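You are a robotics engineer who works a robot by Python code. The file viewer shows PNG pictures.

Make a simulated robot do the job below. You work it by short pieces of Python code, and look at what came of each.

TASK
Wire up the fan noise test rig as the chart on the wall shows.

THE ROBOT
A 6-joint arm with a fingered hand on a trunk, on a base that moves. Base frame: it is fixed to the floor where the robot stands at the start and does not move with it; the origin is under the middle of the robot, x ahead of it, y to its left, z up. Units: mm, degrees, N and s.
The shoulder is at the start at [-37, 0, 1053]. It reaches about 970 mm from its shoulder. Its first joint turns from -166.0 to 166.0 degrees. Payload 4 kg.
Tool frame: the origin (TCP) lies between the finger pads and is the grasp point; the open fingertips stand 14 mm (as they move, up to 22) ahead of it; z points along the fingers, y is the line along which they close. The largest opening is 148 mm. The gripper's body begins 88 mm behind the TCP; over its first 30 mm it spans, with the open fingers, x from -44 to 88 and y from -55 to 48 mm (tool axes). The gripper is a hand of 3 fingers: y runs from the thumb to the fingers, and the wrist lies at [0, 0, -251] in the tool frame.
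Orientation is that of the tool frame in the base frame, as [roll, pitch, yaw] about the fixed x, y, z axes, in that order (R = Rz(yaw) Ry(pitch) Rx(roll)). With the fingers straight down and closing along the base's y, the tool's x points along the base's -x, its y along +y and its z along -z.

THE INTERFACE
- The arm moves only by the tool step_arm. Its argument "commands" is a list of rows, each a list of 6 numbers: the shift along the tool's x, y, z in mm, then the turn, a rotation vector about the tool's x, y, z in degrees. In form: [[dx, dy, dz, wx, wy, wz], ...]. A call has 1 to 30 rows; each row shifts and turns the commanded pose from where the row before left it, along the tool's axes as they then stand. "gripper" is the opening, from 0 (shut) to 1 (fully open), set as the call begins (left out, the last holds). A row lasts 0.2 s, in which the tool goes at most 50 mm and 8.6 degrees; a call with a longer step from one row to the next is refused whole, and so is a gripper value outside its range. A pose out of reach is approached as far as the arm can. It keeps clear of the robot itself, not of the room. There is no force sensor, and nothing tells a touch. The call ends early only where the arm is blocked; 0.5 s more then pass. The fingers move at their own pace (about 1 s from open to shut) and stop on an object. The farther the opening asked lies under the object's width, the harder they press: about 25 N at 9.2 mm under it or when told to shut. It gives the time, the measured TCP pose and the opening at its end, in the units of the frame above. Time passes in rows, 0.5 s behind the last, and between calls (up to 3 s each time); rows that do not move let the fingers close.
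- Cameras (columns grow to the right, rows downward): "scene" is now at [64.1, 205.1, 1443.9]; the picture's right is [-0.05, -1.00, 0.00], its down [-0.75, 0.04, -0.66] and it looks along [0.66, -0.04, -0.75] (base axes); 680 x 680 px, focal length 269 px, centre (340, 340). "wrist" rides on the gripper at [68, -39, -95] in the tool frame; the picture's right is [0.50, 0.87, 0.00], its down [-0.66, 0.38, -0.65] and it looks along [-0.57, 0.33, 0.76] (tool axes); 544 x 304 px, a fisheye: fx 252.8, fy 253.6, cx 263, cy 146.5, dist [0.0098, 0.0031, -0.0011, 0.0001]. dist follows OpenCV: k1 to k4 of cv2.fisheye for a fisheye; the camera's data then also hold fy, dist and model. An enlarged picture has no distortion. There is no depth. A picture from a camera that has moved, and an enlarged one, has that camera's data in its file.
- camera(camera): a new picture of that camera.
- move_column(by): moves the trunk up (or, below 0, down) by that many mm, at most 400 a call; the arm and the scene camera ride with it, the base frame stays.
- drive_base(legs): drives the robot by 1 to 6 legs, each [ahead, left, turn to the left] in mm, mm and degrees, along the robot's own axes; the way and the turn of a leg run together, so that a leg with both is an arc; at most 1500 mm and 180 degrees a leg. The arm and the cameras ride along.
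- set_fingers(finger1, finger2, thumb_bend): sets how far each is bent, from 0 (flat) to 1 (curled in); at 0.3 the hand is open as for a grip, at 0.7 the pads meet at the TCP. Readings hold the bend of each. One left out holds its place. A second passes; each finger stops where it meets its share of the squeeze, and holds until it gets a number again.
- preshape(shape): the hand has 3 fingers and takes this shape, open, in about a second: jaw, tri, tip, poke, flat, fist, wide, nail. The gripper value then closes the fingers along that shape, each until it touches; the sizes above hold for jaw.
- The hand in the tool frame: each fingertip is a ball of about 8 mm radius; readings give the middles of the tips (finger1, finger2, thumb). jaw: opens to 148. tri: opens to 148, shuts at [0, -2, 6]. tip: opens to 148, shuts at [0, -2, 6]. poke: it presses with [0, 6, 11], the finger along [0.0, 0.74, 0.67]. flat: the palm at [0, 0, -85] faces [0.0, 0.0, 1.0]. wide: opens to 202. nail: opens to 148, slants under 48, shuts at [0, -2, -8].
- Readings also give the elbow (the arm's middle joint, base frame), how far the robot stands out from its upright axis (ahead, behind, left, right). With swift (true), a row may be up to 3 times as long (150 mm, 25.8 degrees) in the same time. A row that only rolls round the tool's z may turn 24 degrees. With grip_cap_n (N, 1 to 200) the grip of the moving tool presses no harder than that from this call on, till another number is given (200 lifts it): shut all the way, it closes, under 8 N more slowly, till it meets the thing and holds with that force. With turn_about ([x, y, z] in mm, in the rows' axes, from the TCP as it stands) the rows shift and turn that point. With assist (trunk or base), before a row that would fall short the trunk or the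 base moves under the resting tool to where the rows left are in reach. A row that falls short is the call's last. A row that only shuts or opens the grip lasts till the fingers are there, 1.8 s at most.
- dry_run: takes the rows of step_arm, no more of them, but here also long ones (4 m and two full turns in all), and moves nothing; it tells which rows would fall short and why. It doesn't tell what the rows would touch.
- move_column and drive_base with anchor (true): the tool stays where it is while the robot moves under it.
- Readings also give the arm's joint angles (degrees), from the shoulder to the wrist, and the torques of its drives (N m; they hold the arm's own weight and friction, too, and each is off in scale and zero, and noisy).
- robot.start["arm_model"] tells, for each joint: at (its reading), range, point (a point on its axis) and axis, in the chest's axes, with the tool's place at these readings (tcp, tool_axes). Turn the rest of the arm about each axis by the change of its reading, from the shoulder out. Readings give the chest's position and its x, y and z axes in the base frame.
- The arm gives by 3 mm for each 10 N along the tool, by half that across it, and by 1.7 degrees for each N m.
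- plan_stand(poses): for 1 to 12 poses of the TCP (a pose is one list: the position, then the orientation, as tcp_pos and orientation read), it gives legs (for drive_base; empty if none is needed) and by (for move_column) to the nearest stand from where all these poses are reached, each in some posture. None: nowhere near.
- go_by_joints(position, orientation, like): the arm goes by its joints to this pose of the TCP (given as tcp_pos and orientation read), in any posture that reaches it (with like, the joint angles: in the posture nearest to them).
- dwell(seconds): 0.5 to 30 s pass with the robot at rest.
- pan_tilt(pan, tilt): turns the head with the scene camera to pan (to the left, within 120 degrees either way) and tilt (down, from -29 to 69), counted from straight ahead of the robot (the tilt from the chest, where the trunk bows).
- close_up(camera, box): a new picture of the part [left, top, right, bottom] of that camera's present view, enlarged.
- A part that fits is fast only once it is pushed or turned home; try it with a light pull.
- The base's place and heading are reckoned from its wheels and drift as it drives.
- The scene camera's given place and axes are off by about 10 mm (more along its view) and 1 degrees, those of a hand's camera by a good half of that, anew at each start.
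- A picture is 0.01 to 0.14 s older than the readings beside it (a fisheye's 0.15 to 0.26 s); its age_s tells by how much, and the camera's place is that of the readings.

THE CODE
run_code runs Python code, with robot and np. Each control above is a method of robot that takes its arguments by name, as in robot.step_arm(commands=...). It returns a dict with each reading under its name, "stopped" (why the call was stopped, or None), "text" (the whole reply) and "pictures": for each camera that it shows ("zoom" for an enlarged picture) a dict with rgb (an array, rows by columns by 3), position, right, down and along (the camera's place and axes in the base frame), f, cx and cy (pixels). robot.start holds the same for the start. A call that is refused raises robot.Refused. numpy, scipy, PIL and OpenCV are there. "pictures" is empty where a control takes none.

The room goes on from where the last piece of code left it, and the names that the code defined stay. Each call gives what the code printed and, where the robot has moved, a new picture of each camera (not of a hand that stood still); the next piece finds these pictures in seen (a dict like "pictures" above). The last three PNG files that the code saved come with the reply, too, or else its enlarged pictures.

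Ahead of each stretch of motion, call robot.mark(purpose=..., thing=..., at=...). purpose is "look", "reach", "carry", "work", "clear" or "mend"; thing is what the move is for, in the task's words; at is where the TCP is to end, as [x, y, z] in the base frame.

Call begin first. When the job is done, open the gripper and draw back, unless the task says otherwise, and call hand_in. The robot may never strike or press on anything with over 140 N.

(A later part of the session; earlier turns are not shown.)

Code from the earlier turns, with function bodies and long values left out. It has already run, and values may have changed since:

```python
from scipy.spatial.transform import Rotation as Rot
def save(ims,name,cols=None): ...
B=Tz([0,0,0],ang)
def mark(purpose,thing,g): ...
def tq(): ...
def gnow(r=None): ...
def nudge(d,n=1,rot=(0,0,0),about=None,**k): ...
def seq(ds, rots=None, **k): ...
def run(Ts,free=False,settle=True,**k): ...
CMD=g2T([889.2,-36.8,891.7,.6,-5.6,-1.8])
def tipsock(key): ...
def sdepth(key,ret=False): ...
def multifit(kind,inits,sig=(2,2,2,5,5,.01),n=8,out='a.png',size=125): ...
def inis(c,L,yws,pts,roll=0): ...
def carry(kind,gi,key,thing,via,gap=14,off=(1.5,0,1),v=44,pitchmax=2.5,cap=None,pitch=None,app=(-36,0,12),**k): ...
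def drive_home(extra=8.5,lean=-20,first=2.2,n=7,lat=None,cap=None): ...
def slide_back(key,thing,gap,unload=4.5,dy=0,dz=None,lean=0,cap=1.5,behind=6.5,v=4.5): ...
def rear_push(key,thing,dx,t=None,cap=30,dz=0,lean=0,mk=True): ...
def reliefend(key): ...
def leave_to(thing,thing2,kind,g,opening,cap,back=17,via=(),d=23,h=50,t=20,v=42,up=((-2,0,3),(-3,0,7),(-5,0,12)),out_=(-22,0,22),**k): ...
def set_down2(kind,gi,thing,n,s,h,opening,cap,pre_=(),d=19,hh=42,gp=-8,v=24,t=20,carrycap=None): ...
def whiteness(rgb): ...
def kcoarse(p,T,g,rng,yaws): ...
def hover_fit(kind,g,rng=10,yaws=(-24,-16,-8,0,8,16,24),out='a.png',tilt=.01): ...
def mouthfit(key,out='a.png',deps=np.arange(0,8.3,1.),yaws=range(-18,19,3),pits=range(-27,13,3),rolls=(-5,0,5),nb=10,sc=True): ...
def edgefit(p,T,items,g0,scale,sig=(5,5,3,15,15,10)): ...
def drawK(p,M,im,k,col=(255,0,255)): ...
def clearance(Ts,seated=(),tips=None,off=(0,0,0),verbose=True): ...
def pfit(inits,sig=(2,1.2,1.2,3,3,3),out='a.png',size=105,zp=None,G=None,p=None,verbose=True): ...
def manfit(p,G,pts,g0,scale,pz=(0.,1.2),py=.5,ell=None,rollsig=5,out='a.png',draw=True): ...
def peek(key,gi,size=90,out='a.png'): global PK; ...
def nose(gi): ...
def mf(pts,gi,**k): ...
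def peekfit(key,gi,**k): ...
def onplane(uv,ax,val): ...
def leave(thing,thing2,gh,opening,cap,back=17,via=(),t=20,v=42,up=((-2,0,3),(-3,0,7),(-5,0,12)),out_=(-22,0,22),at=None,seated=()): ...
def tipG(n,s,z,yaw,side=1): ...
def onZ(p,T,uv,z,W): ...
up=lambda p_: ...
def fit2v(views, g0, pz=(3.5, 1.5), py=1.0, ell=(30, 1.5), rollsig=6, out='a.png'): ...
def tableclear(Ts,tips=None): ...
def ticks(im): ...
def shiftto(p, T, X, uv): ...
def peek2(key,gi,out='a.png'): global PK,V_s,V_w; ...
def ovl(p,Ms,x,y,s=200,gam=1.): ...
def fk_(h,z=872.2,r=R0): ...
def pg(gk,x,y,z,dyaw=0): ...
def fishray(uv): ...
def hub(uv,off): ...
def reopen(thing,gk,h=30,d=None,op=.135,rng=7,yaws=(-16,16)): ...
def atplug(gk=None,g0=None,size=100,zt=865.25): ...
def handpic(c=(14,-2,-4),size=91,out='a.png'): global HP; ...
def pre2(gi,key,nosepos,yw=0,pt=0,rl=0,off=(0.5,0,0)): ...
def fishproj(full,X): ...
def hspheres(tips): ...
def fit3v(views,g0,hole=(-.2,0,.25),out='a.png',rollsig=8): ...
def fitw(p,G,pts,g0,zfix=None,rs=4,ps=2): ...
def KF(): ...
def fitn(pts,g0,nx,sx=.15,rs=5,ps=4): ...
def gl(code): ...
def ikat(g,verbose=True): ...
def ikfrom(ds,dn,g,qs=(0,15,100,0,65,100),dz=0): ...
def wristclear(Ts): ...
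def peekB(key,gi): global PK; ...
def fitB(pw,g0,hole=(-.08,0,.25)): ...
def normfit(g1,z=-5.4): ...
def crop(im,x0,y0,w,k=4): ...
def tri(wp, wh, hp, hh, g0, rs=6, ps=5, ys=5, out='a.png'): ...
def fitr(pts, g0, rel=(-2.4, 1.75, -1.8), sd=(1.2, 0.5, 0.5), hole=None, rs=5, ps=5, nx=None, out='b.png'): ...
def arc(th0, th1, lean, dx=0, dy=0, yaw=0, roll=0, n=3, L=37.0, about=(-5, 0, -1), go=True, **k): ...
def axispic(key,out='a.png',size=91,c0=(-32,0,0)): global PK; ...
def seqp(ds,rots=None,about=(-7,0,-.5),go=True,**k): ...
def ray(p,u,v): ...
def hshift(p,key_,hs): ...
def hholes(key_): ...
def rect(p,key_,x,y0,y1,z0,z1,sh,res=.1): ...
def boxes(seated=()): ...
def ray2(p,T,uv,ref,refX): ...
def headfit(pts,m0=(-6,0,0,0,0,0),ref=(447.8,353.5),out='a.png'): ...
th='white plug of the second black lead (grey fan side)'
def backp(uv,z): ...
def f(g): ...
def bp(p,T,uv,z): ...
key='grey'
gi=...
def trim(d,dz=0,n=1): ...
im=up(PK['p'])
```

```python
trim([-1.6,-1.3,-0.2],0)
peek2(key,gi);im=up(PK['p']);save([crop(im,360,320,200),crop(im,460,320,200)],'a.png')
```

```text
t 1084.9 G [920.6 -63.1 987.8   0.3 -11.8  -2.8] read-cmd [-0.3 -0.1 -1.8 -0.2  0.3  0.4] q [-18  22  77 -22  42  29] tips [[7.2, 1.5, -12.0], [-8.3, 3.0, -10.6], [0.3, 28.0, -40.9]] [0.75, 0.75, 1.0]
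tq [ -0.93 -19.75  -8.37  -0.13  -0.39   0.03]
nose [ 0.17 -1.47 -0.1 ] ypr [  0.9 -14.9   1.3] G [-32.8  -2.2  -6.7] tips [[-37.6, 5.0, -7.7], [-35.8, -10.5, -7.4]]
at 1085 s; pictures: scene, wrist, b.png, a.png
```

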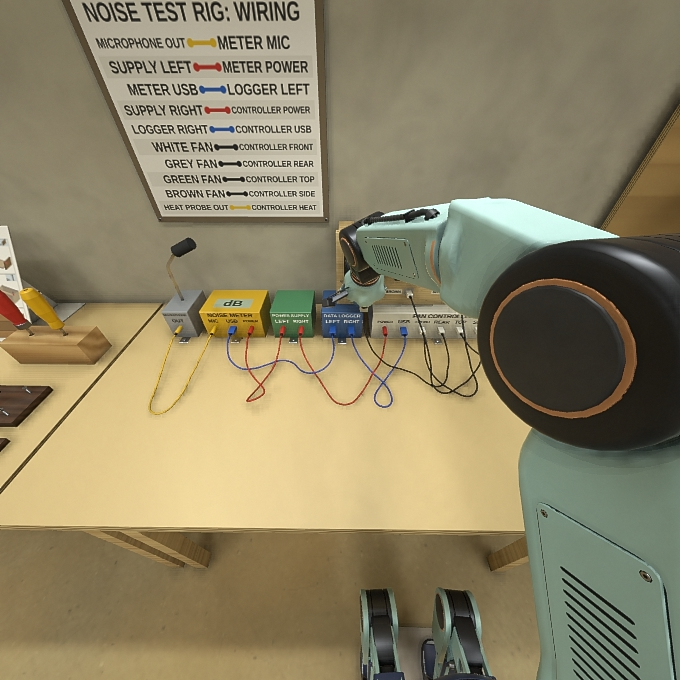

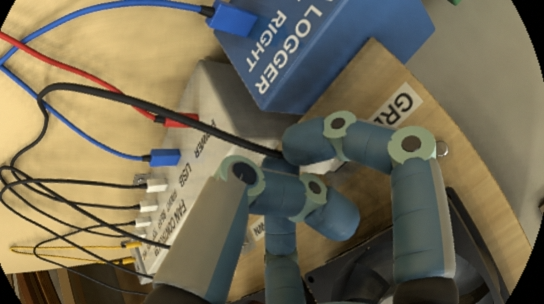

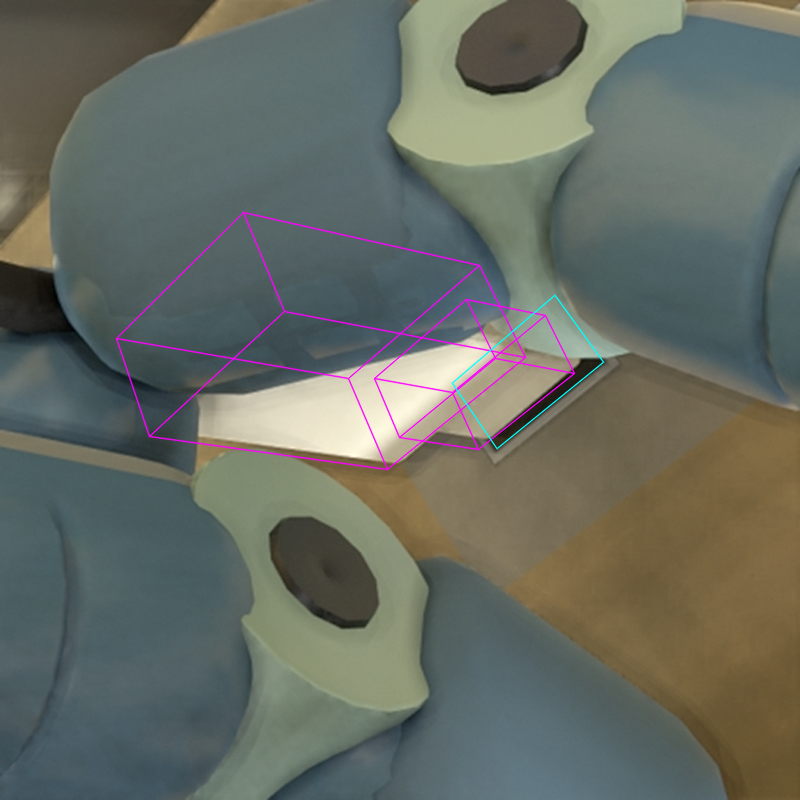

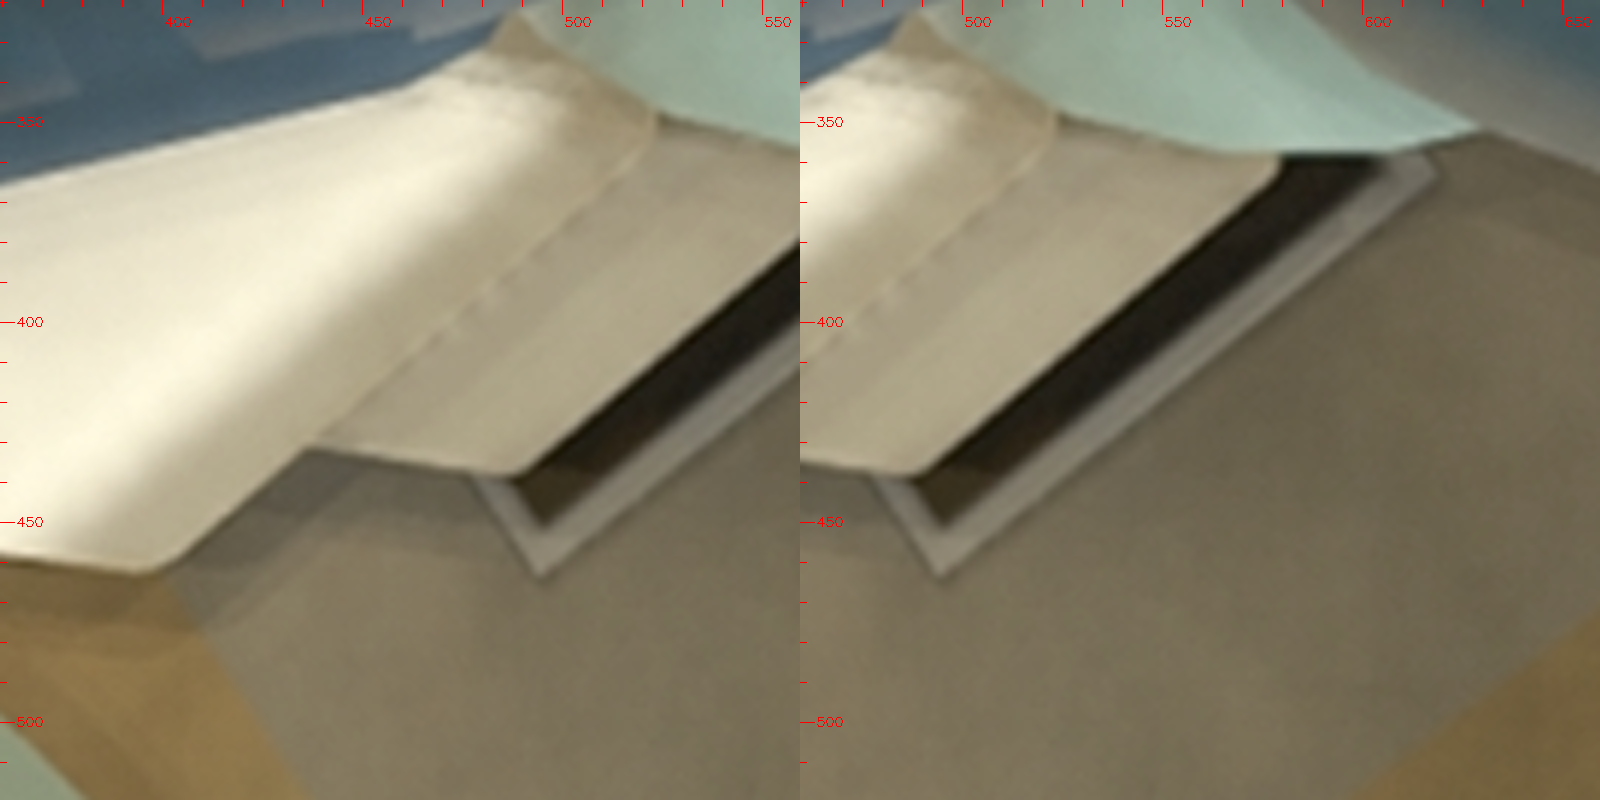

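```python
print('PR',onplane((488.5,439),0,0).round(2),'PL',onplane((581,360),0,0).round(2))
trim([2.4,0.2,0.1],0)
peek2(key,gi);im=up(PK['p']);save([crop(im,360,320,200),crop(im,460,320,200)],'a.png')
```

```text
PR [ 0.   -5.47  2.02] PL [0.   4.08 1.84]
t 1085.6 G [923.  -62.9 987.9   0.3 -11.8  -2.8] read-cmd [-1.3 -1.3  0.3 -0.2  0.2  0.3] q [-18  22  76 -22  42  29] tips [[7.2, 1.5, -12.0], [-8.3, 3.0, -10.6], [0.3, 28.0, -40.9]] [0.75, 0.75, 1.0]
tq [ -0.5  -20.5   -8.55  -0.42  -0.9    0.11]
nose [ 1.33 -1.72  0.13] ypr [  0.9 -14.9   1.3] G [-31.6  -2.4  -6.5] tips [[-36.4, 4.8, -7.4], [-34.6, -10.8, -7.1]]
at 1086 s; pictures: scene, wrist, b.png, a.png
```

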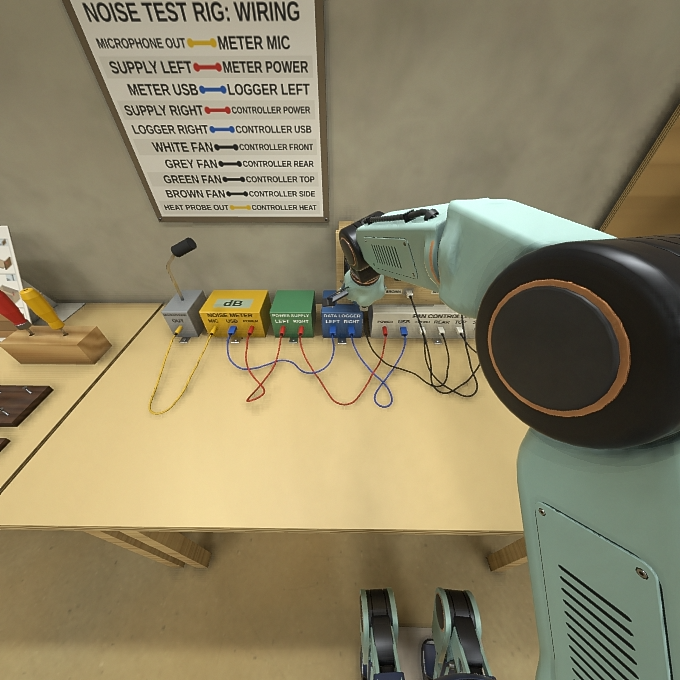

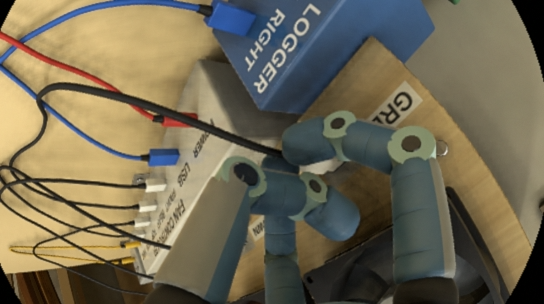

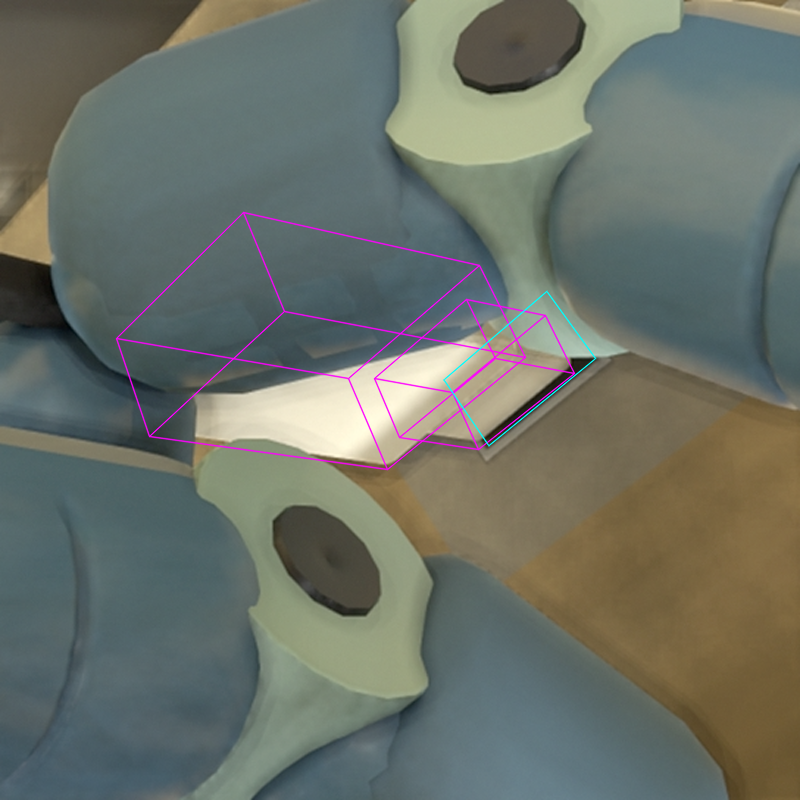

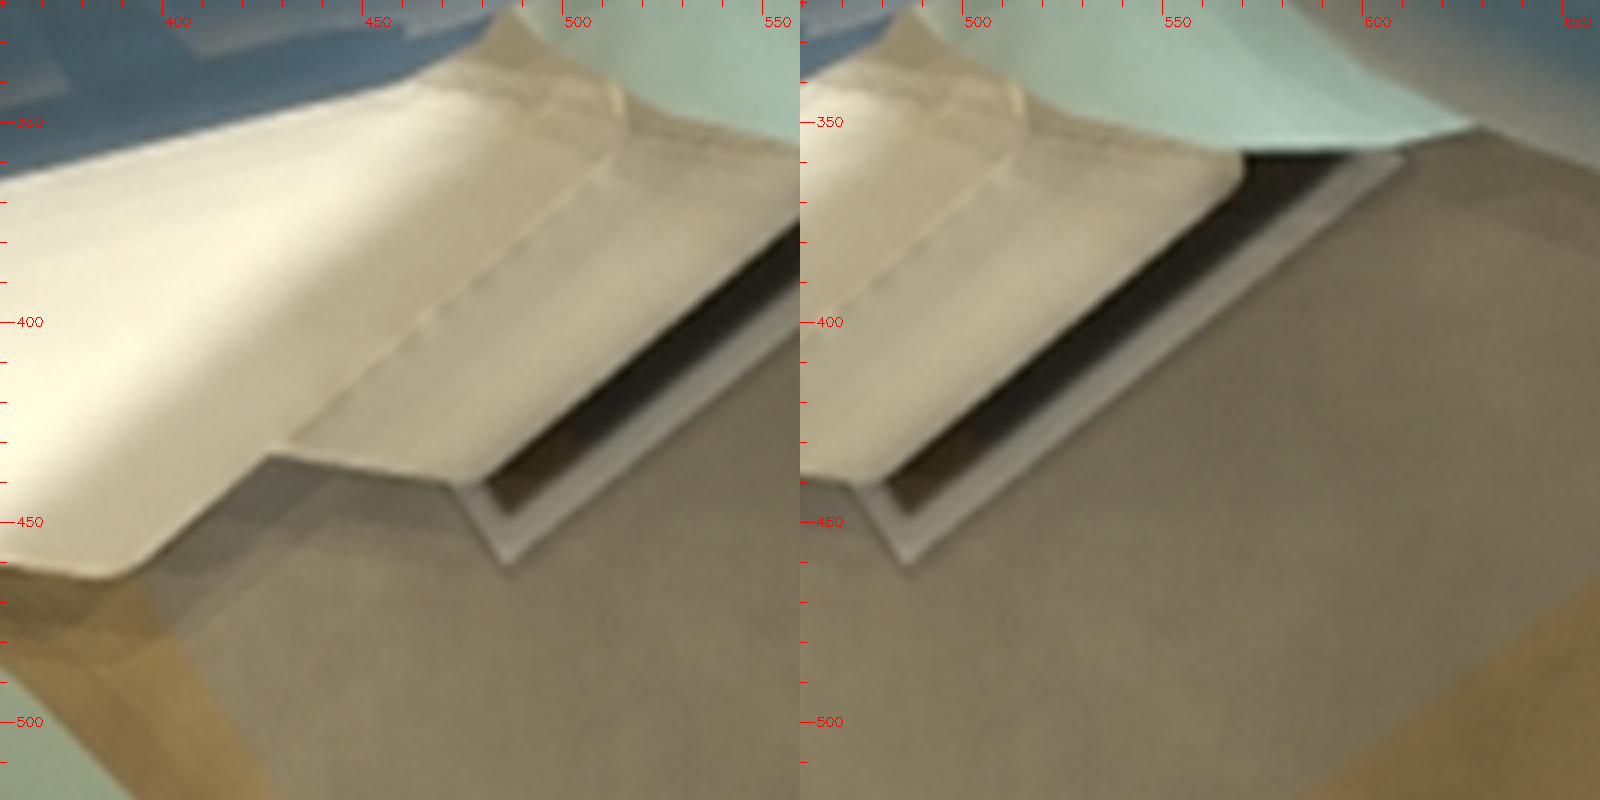

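```python
print('PR',onplane((477,441),0,0).round(2),'PL',onplane((572,363),0,0).round(2))
seq([[-0.6,1.0,0],[-2.0,0.3,0]]);tq()
peek2(key,gi);im=up(PK['p']);save([crop(im,360,320,200),crop(im,460,320,200)],'a.png')
```

```text
PR [ 0.   -5.92  2.14] PL [0.   3.73 2.15]
t 1086.5 G [920.4 -61.6 987.9   0.3 -11.8  -2.8] read-cmd [-0.  -0.9 -1.  -0.2  0.2  0.3] q [-18  22  77 -22  42  29] tips [[7.2, 1.5, -12.0], [-8.3, 3.0, -10.6], [0.3, 28.0, -40.9]] [0.75, 0.75, 1.0]
tq [ -0.77 -19.59  -8.3   -0.13  -0.38   0.01]
nose [-0.85 -0.07  0.18] ypr [  0.9 -14.9   1.4] G [-33.8  -0.8  -6.4] tips [[-38.6, 6.4, -7.4], [-36.8, -9.1, -7.1]]
at 1087 s; pictures: scene, wrist, b.png, a.png
```

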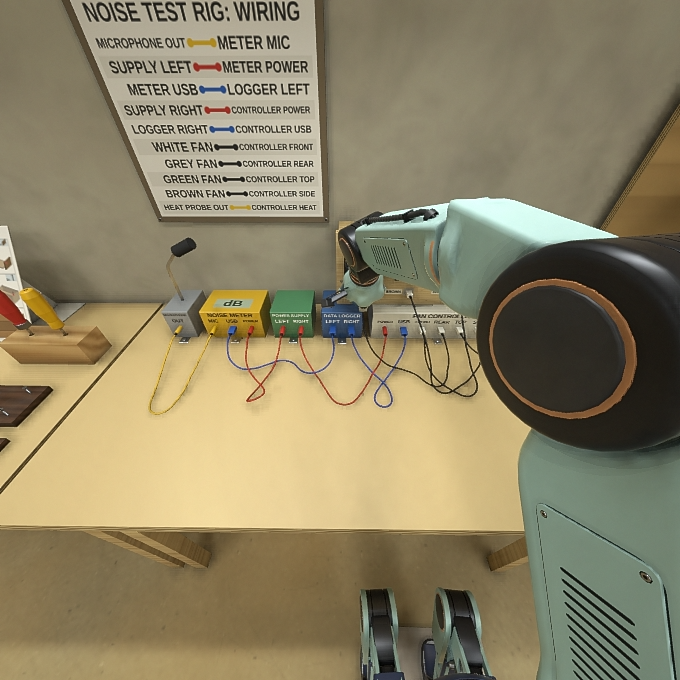

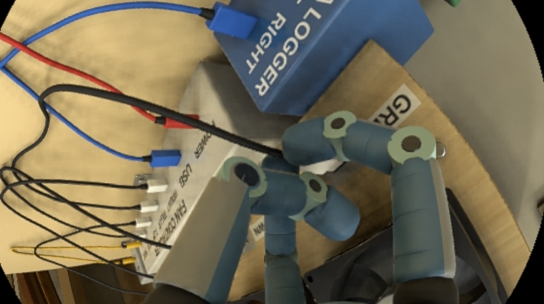

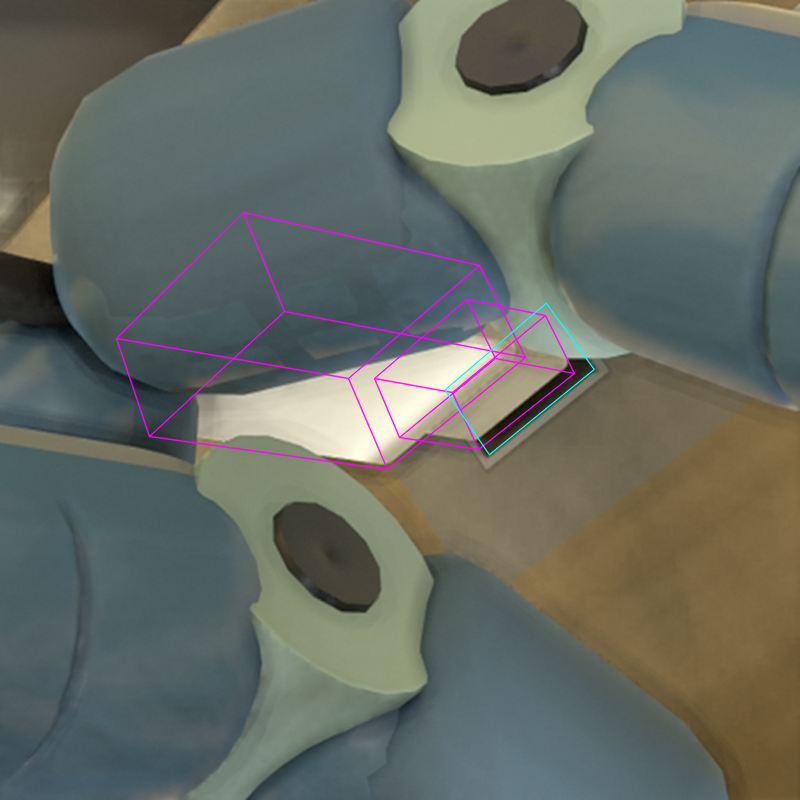

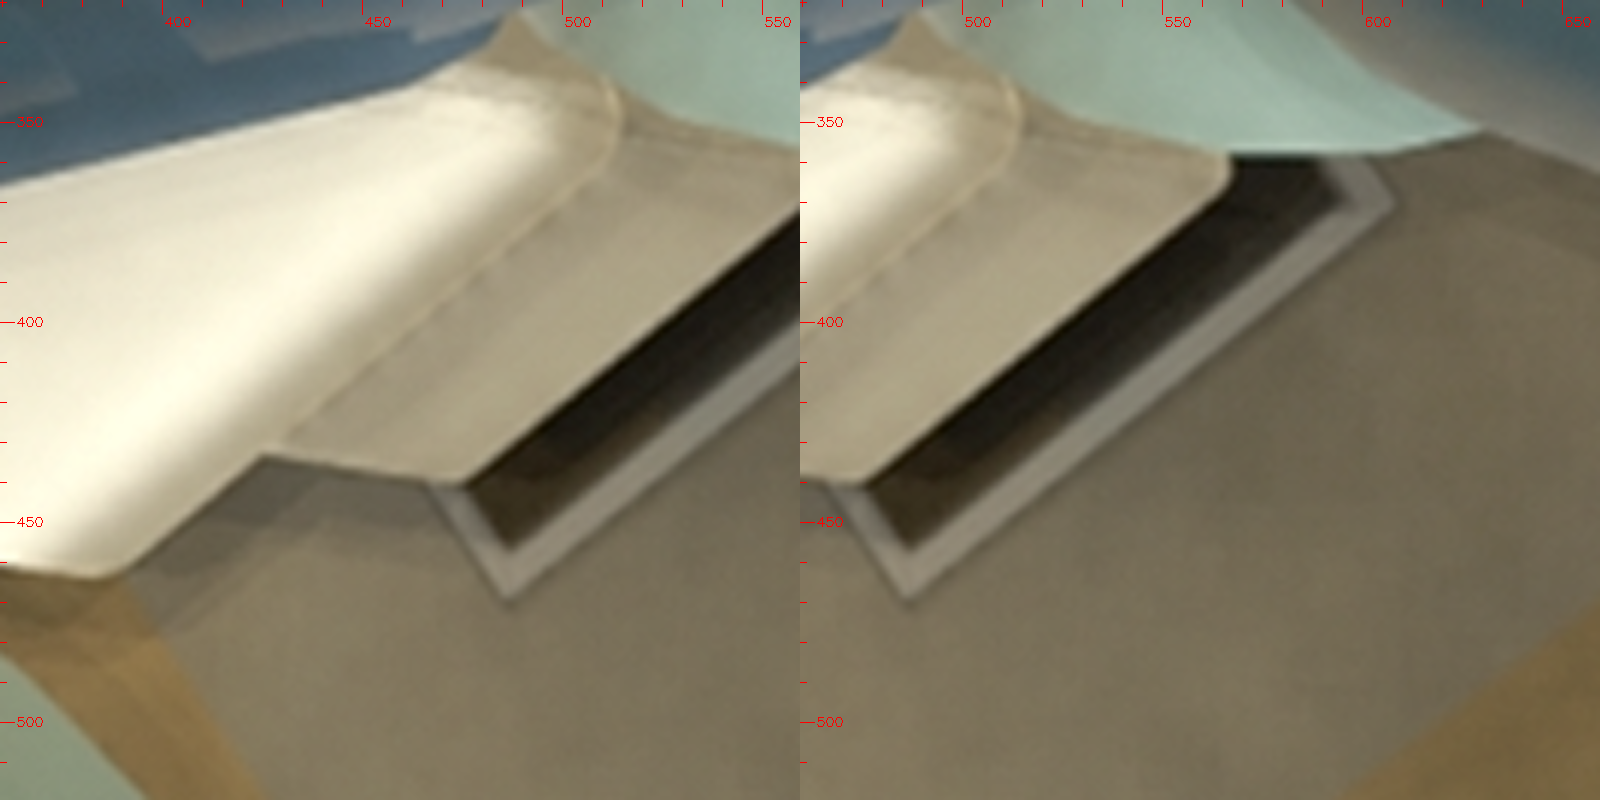

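```python
print('PR',onplane((474.5,441),0,0).round(2),'PL',onplane((569,364),0,0).round(2),'hole',onplane((487,457),0,0).round(2))
seq([[1.2,0.5,0.3],[1.6,0.05,0.05]]);tq()
peek2(key,gi);im=up(PK['p']);save([crop(im,360,320,200),crop(im,460,320,200)],'a.png')
```

```text
PR [ 0.   -5.72  1.48] PL [0.   4.04 1.53] hole [ 0.   -5.61  2.97]
t 1087.4 G [923.2 -61.1 988.2   0.3 -11.8  -2.8] read-cmd [-1.8 -0.6 -0.9 -0.2  0.2  0.3] q [-18  22  76 -22  43  29] tips [[7.2, 1.5, -12.0], [-8.3, 3.0, -10.6], [0.3, 28.0, -40.9]] [0.75, 0.75, 1.0]
tq [ -0.87 -20.5   -8.54  -0.31  -0.99   0.09]
nose [1.8  0.98 0.37] ypr [  0.9 -14.9   1.4] G [-31.2   0.3  -6.2] tips [[-36.0, 7.5, -7.2], [-34.1, -8.0, -6.9]]
at 1087 s; pictures: scene, wrist, b.png, a.png
```

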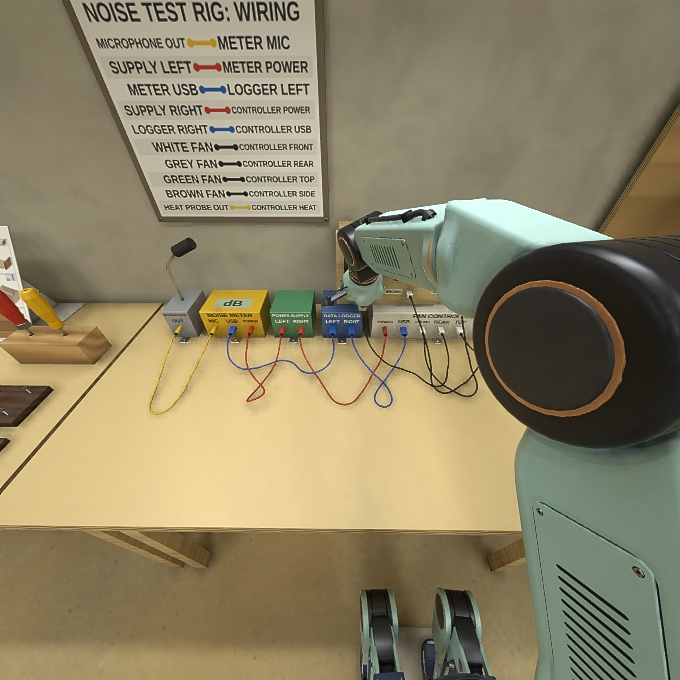

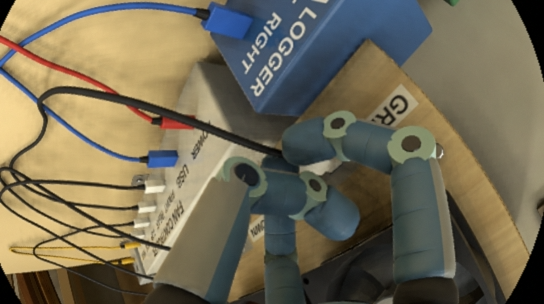

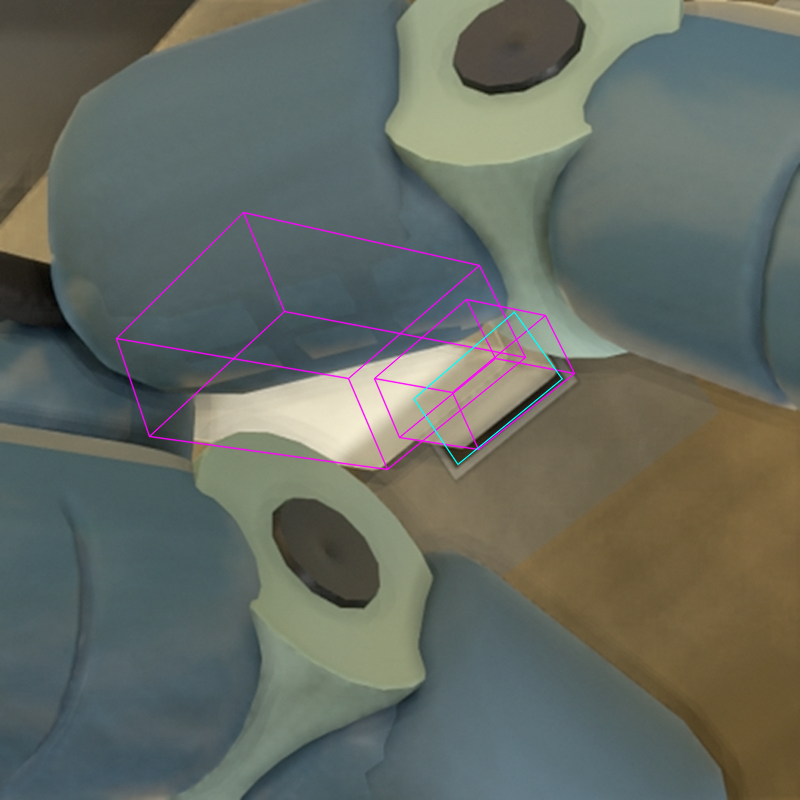

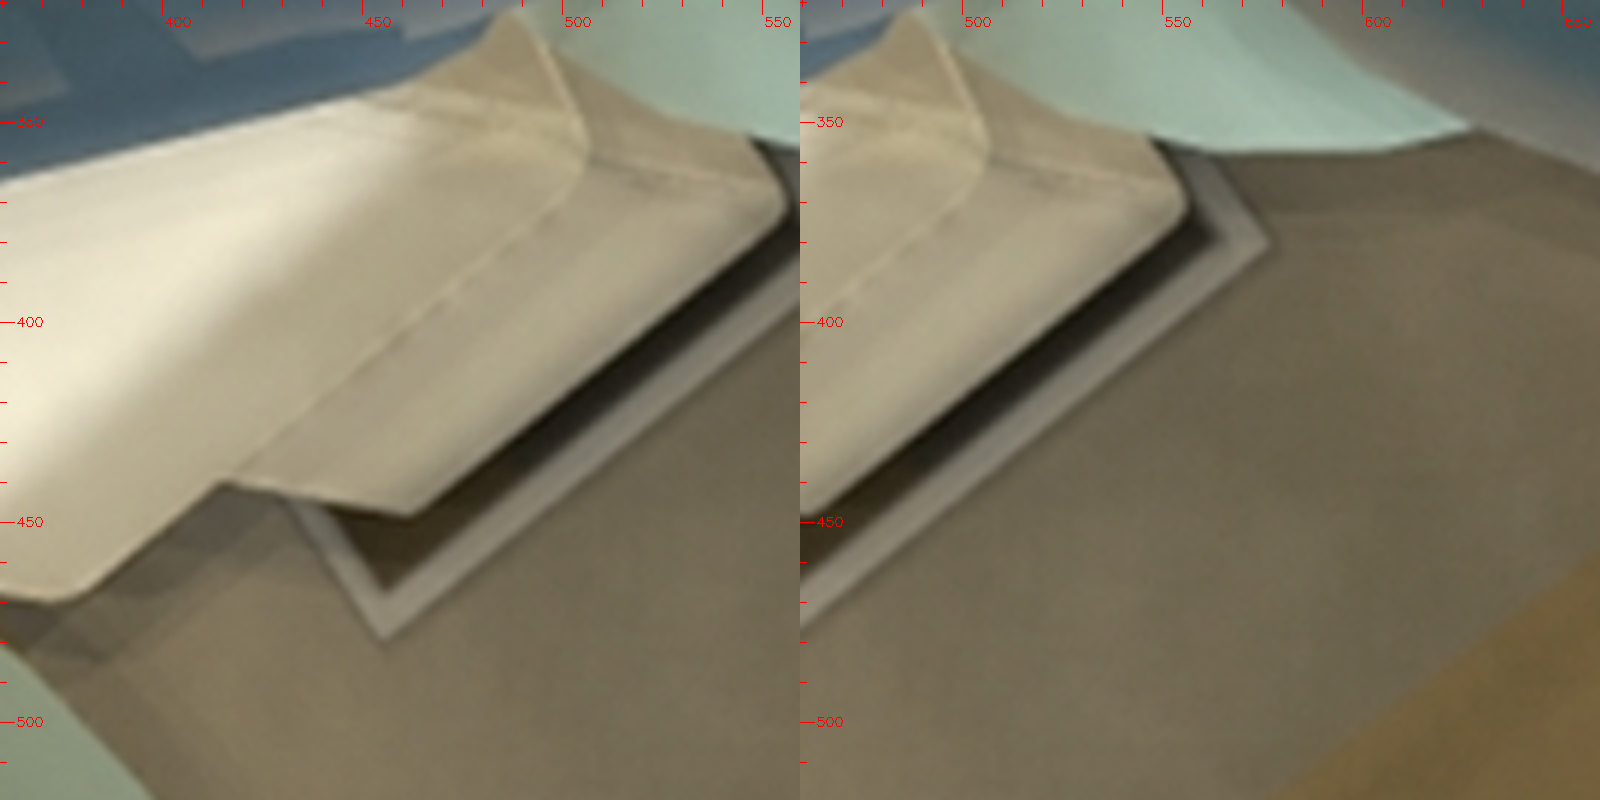

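```python
print('PR',onplane((462,448.5),0,0).round(2),'PL',onplane((557.5,373),0,0).round(2),'hole',onplane((456,467.5),0,0).round(2))
Tn=CMD.copy();Tn[:3,3]+=B[:3,:3]@[-1.4,-5.4,0];clearance([CMD,Tn])
seq([[-0.5,-2,0],[-0.5,-2,0],[-0.5,-1.4,0]]);tq()
peek2(key,gi);im=up(PK['p']);save([crop(im,360,320,200),crop(im,460,320,200)],'a.png')
```

```text
PR [ 0.   -4.32  2.24] PL [0.   5.33 2.42] hole [ 0.   -5.62  3.03]
{'board': (18.8, 0, 19), 'fan_grey': (-1.5, 0, 24), 'fan_brown': (14.2, 1, 24)}
t 1088.5 G [921.7 -66.5 988.2   0.3 -11.8  -2.8] read-cmd [-0.9 -1.3 -1.7 -0.3  0.3  0.2] q [-18  21  77 -22  42  28] tips [[7.2, 1.5, -12.0], [-8.3, 3.0, -10.6], [0.3, 28.0, -40.9]] [0.75, 0.75, 1.0]
tq [ -1.19 -19.41  -8.3   -0.17  -0.41   0.1 ]
nose [-0.02 -5.35 -0.02] ypr [  0.9 -14.9   1.3] G [-33.   -6.1  -6.6] tips [[-37.8, 1.1, -7.6], [-35.9, -14.4, -7.3]]
at 1089 s; pictures: scene, wrist, b.png, a.png
```

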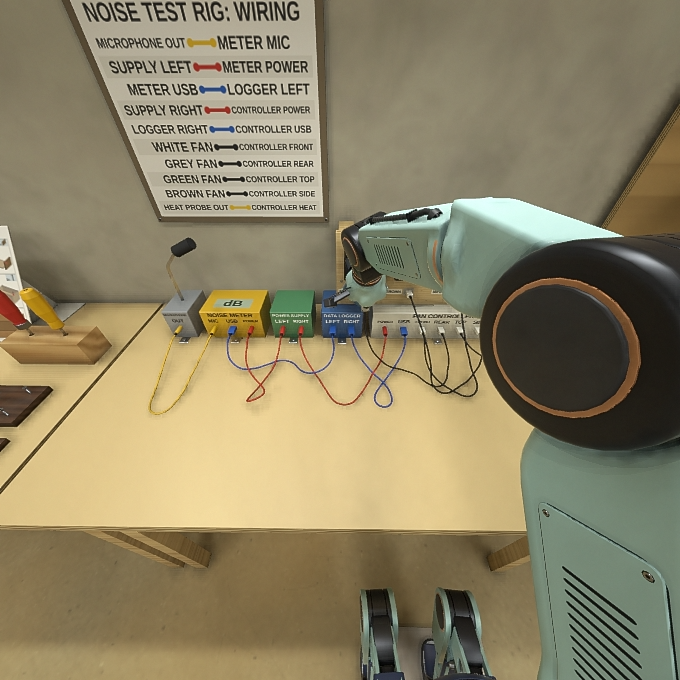

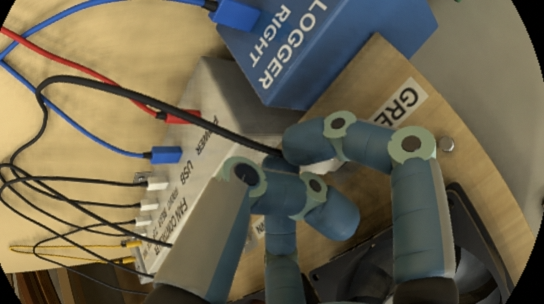

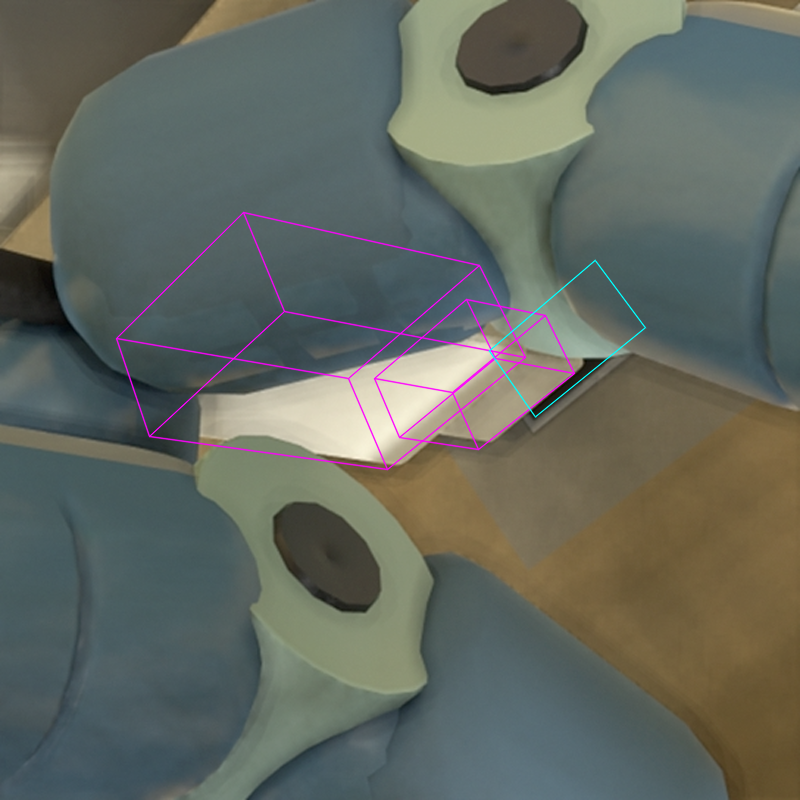

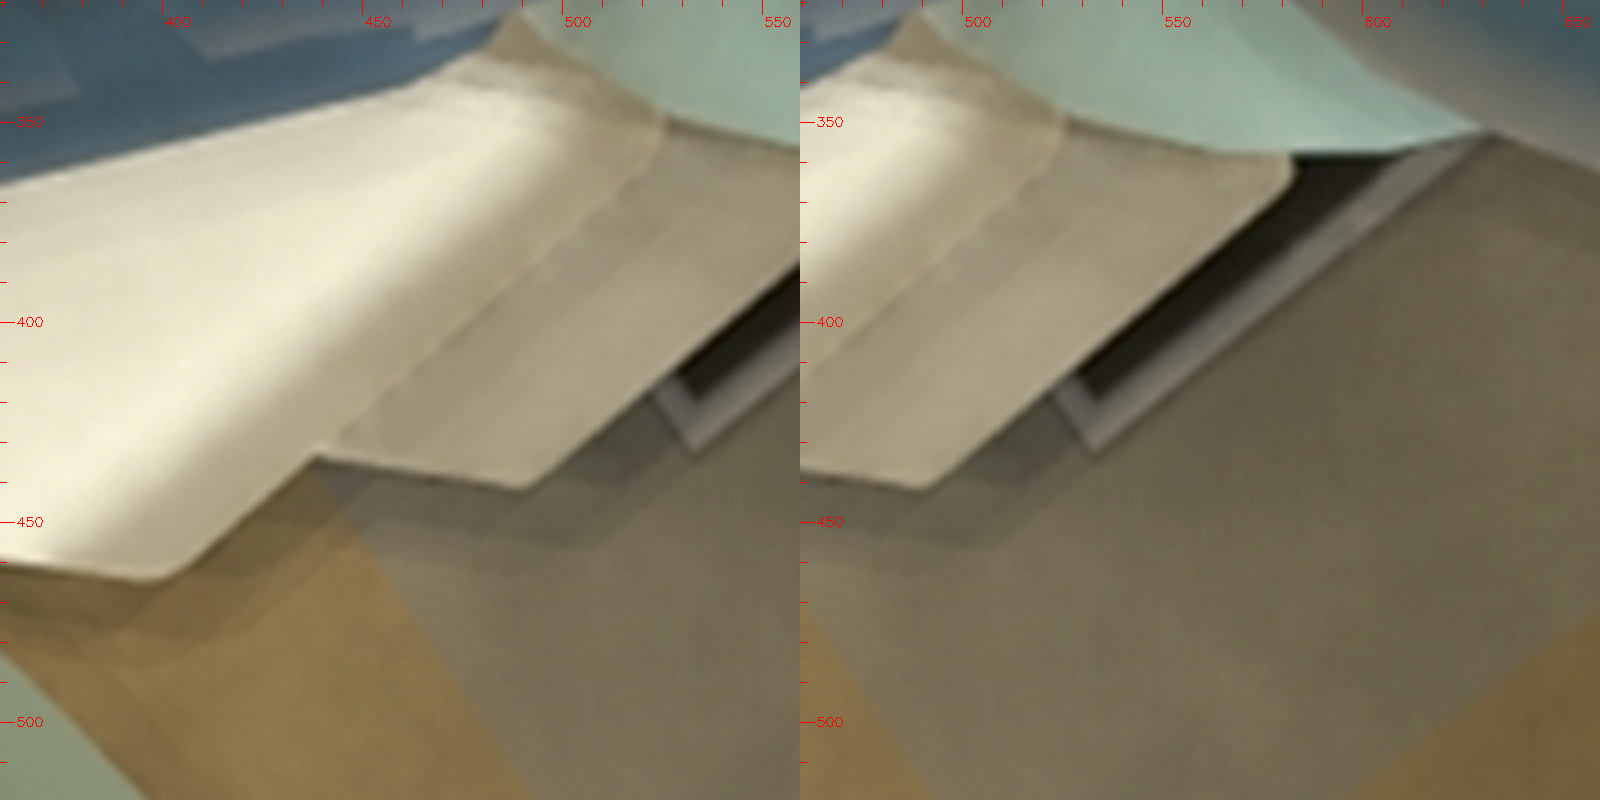

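```python
print('PR',onplane((490.5,442),0,0).round(2),'PL',onplane((585,363),0,0).round(2),'hole',onplane((533.5,420),0,0).round(2))
wp=[('PR',(490.5,442)),('PL',(585,363)),('FR',(400.5,466)),('FL',(529,351)),('right',(202,437.5)),('pright',(439,434)),('front',(439,434))]
gi=fitr(wp,gi,rel=(-3.5,1,-1.3),sd=(2,1.5,1.5),nx=-.2,out='b.png')
```

```text
PR [ 0.   -9.47  2.31] PL [0.   0.21 2.21] hole [ 0.   -5.6   3.03]
[25.5  1.6 -0.3  2.4 -3.7  3.3] sd [0.1 0.1 0.1 0.5 0.4 0.5] res [ 1.2  0.8  0.8  1.2 -0.4 -1.8  2.2 -1.2 -1.3 -1.9  3.3 -0.2 -0.1  0.  -0.4 -0.6  0.3] relief [-3.5  0.4 -2.2]
nose [-0.15 -4.14  0.2 ] ypr [  2.6 -15.2   0.1] G [-33.   -6.1  -6.6] tips [[-37.8, 1.1, -7.6], [-35.9, -14.4, -7.3]]
at 1089 s; pictures: b.png
```

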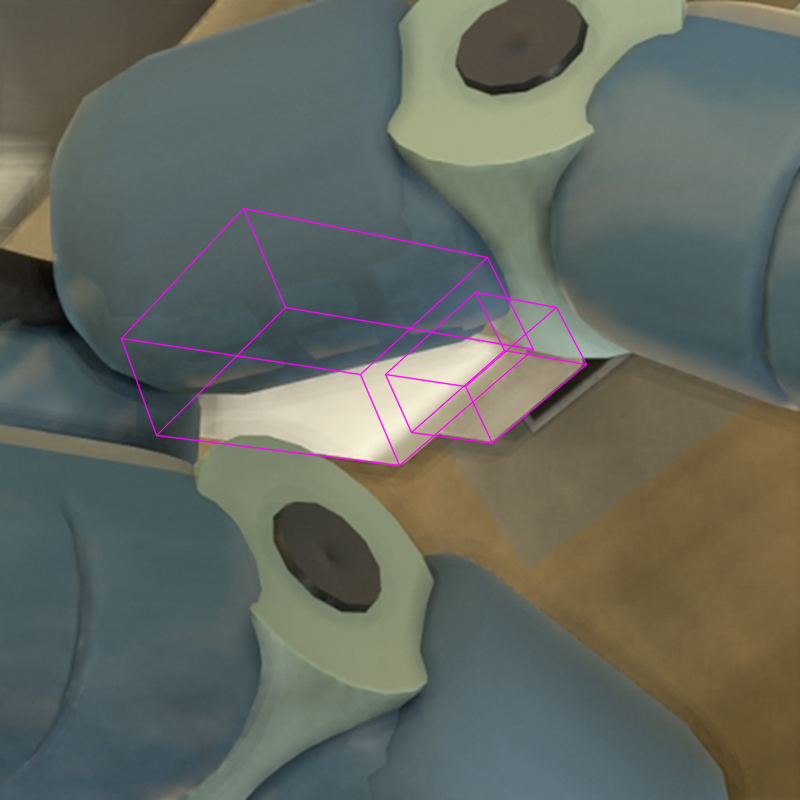

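```python
mark('mend',th,gnow()+[-1,4,-2,0,-3,0])
seqp([[-3,.5,0],[-2.5,2.6,-.1],[-.6,1.2,-.1],[1.7,0,0],[1.7,0,0],[1.5,0,0]],[(0,-1,0),(0,-1.2,0),(0,-.8,0),(0,0,0),(0,0,0),(0,0,0)],about=(33,1.9,.2))
peek2(key,gi);im=up(PK['p']);save([crop(im,360,320,200),crop(im,460,320,200)],'a.png')
```

```text
[1.3, 4.2, 6.7, 7.8, 6.3, 4.8, 3.5]
sim ok True n 6 end [-19.  20.  80. -26.  38.  33.   0.] min [-19.  20.  77. -27.  38.  29.   0.] max [-18.  22.  81. -22.  42.  34.   0.] min|J6| 38.0 maxstep [0. 1. 2. 2. 2. 2.]
t 1090.2 G [920.9 -62.2 986.4   0.3 -14.8  -2.8] read-cmd [-1.6 -0.7 -1.7 -0.3 -0.   0.3] q [-19  20  81 -26  38  33] tips [[7.2, 1.5, -12.0], [-8.3, 3.0, -10.6], [0.1, 27.9, -40.4]] [0.75, 0.75, 1.0]
tq [ -0.96 -19.49  -7.81  -0.22  -0.51   0.09]
nose [-1.13 -0.12  0.78] ypr [  2.6 -18.4   0. ] G [-33.5  -2.   -7.9] tips [[-38.3, 5.2, -9.1], [-36.4, -10.4, -8.7]]
at 1090 s; pictures: scene, wrist, b.png, a.png
```

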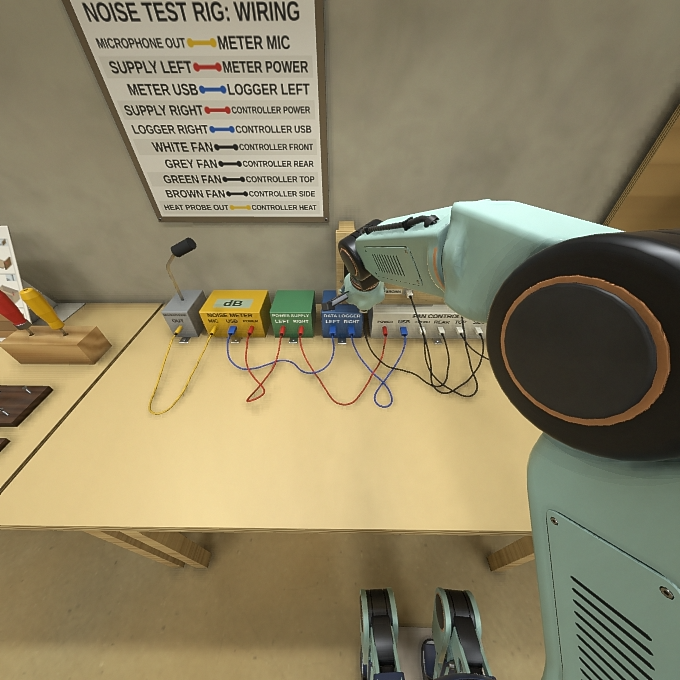

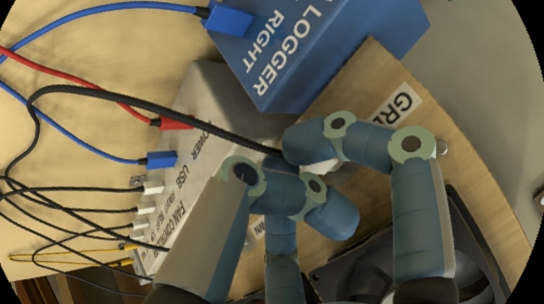

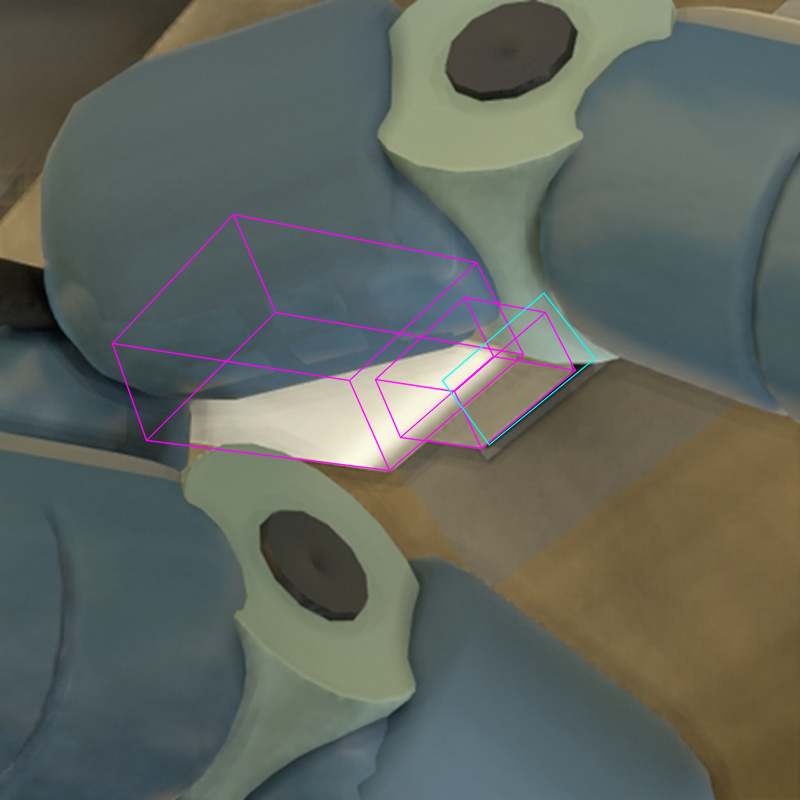

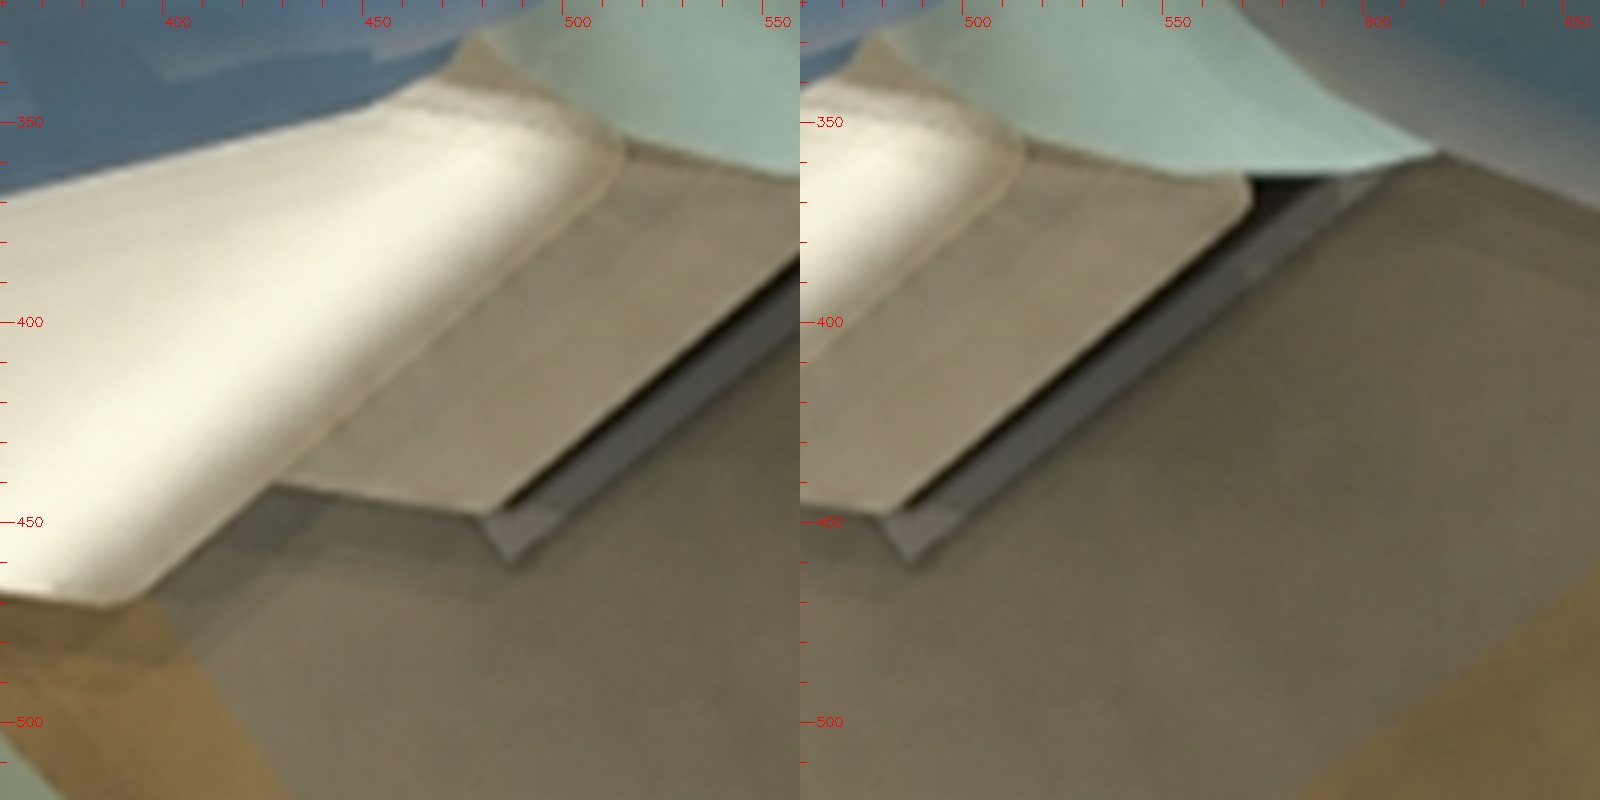

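```python
print('PR',onplane((480,449),0,0).round(2),'PL',onplane((575,371),0,0).round(2),'hole',onplane((486,448.5),0,0).round(2))
trim([1.6,0.15,-0.3],0)
peek2(key,gi);im=up(PK['p']);save([crop(im,360,320,200),crop(im,460,320,200)],'a.png')
```

```text
PR [ 0.   -6.16  2.77] PL [0.   3.62 2.75] hole [ 0.   -5.73  3.01]
t 1090.7 G [922.5 -62.  986.1   0.3 -14.8  -2.8] read-cmd [-0.6 -0.  -2.7 -0.3  0.1  0.3] q [-19  21  80 -26  38  33] tips [[7.2, 1.5, -12.0], [-8.3, 3.0, -10.6], [0.3, 27.6, -41.6]] [0.75, 0.75, 1.0]
tq [ -1.24 -20.2   -8.1   -0.33  -0.69   0.09]
nose [-0.86 -0.08  0.63] ypr [  2.6 -18.4   0. ] G [-33.3  -2.   -8. ] tips [[-38.0, 5.2, -9.3], [-36.2, -10.3, -8.9]]
at 1091 s; pictures: scene, wrist, b.png, a.png
```

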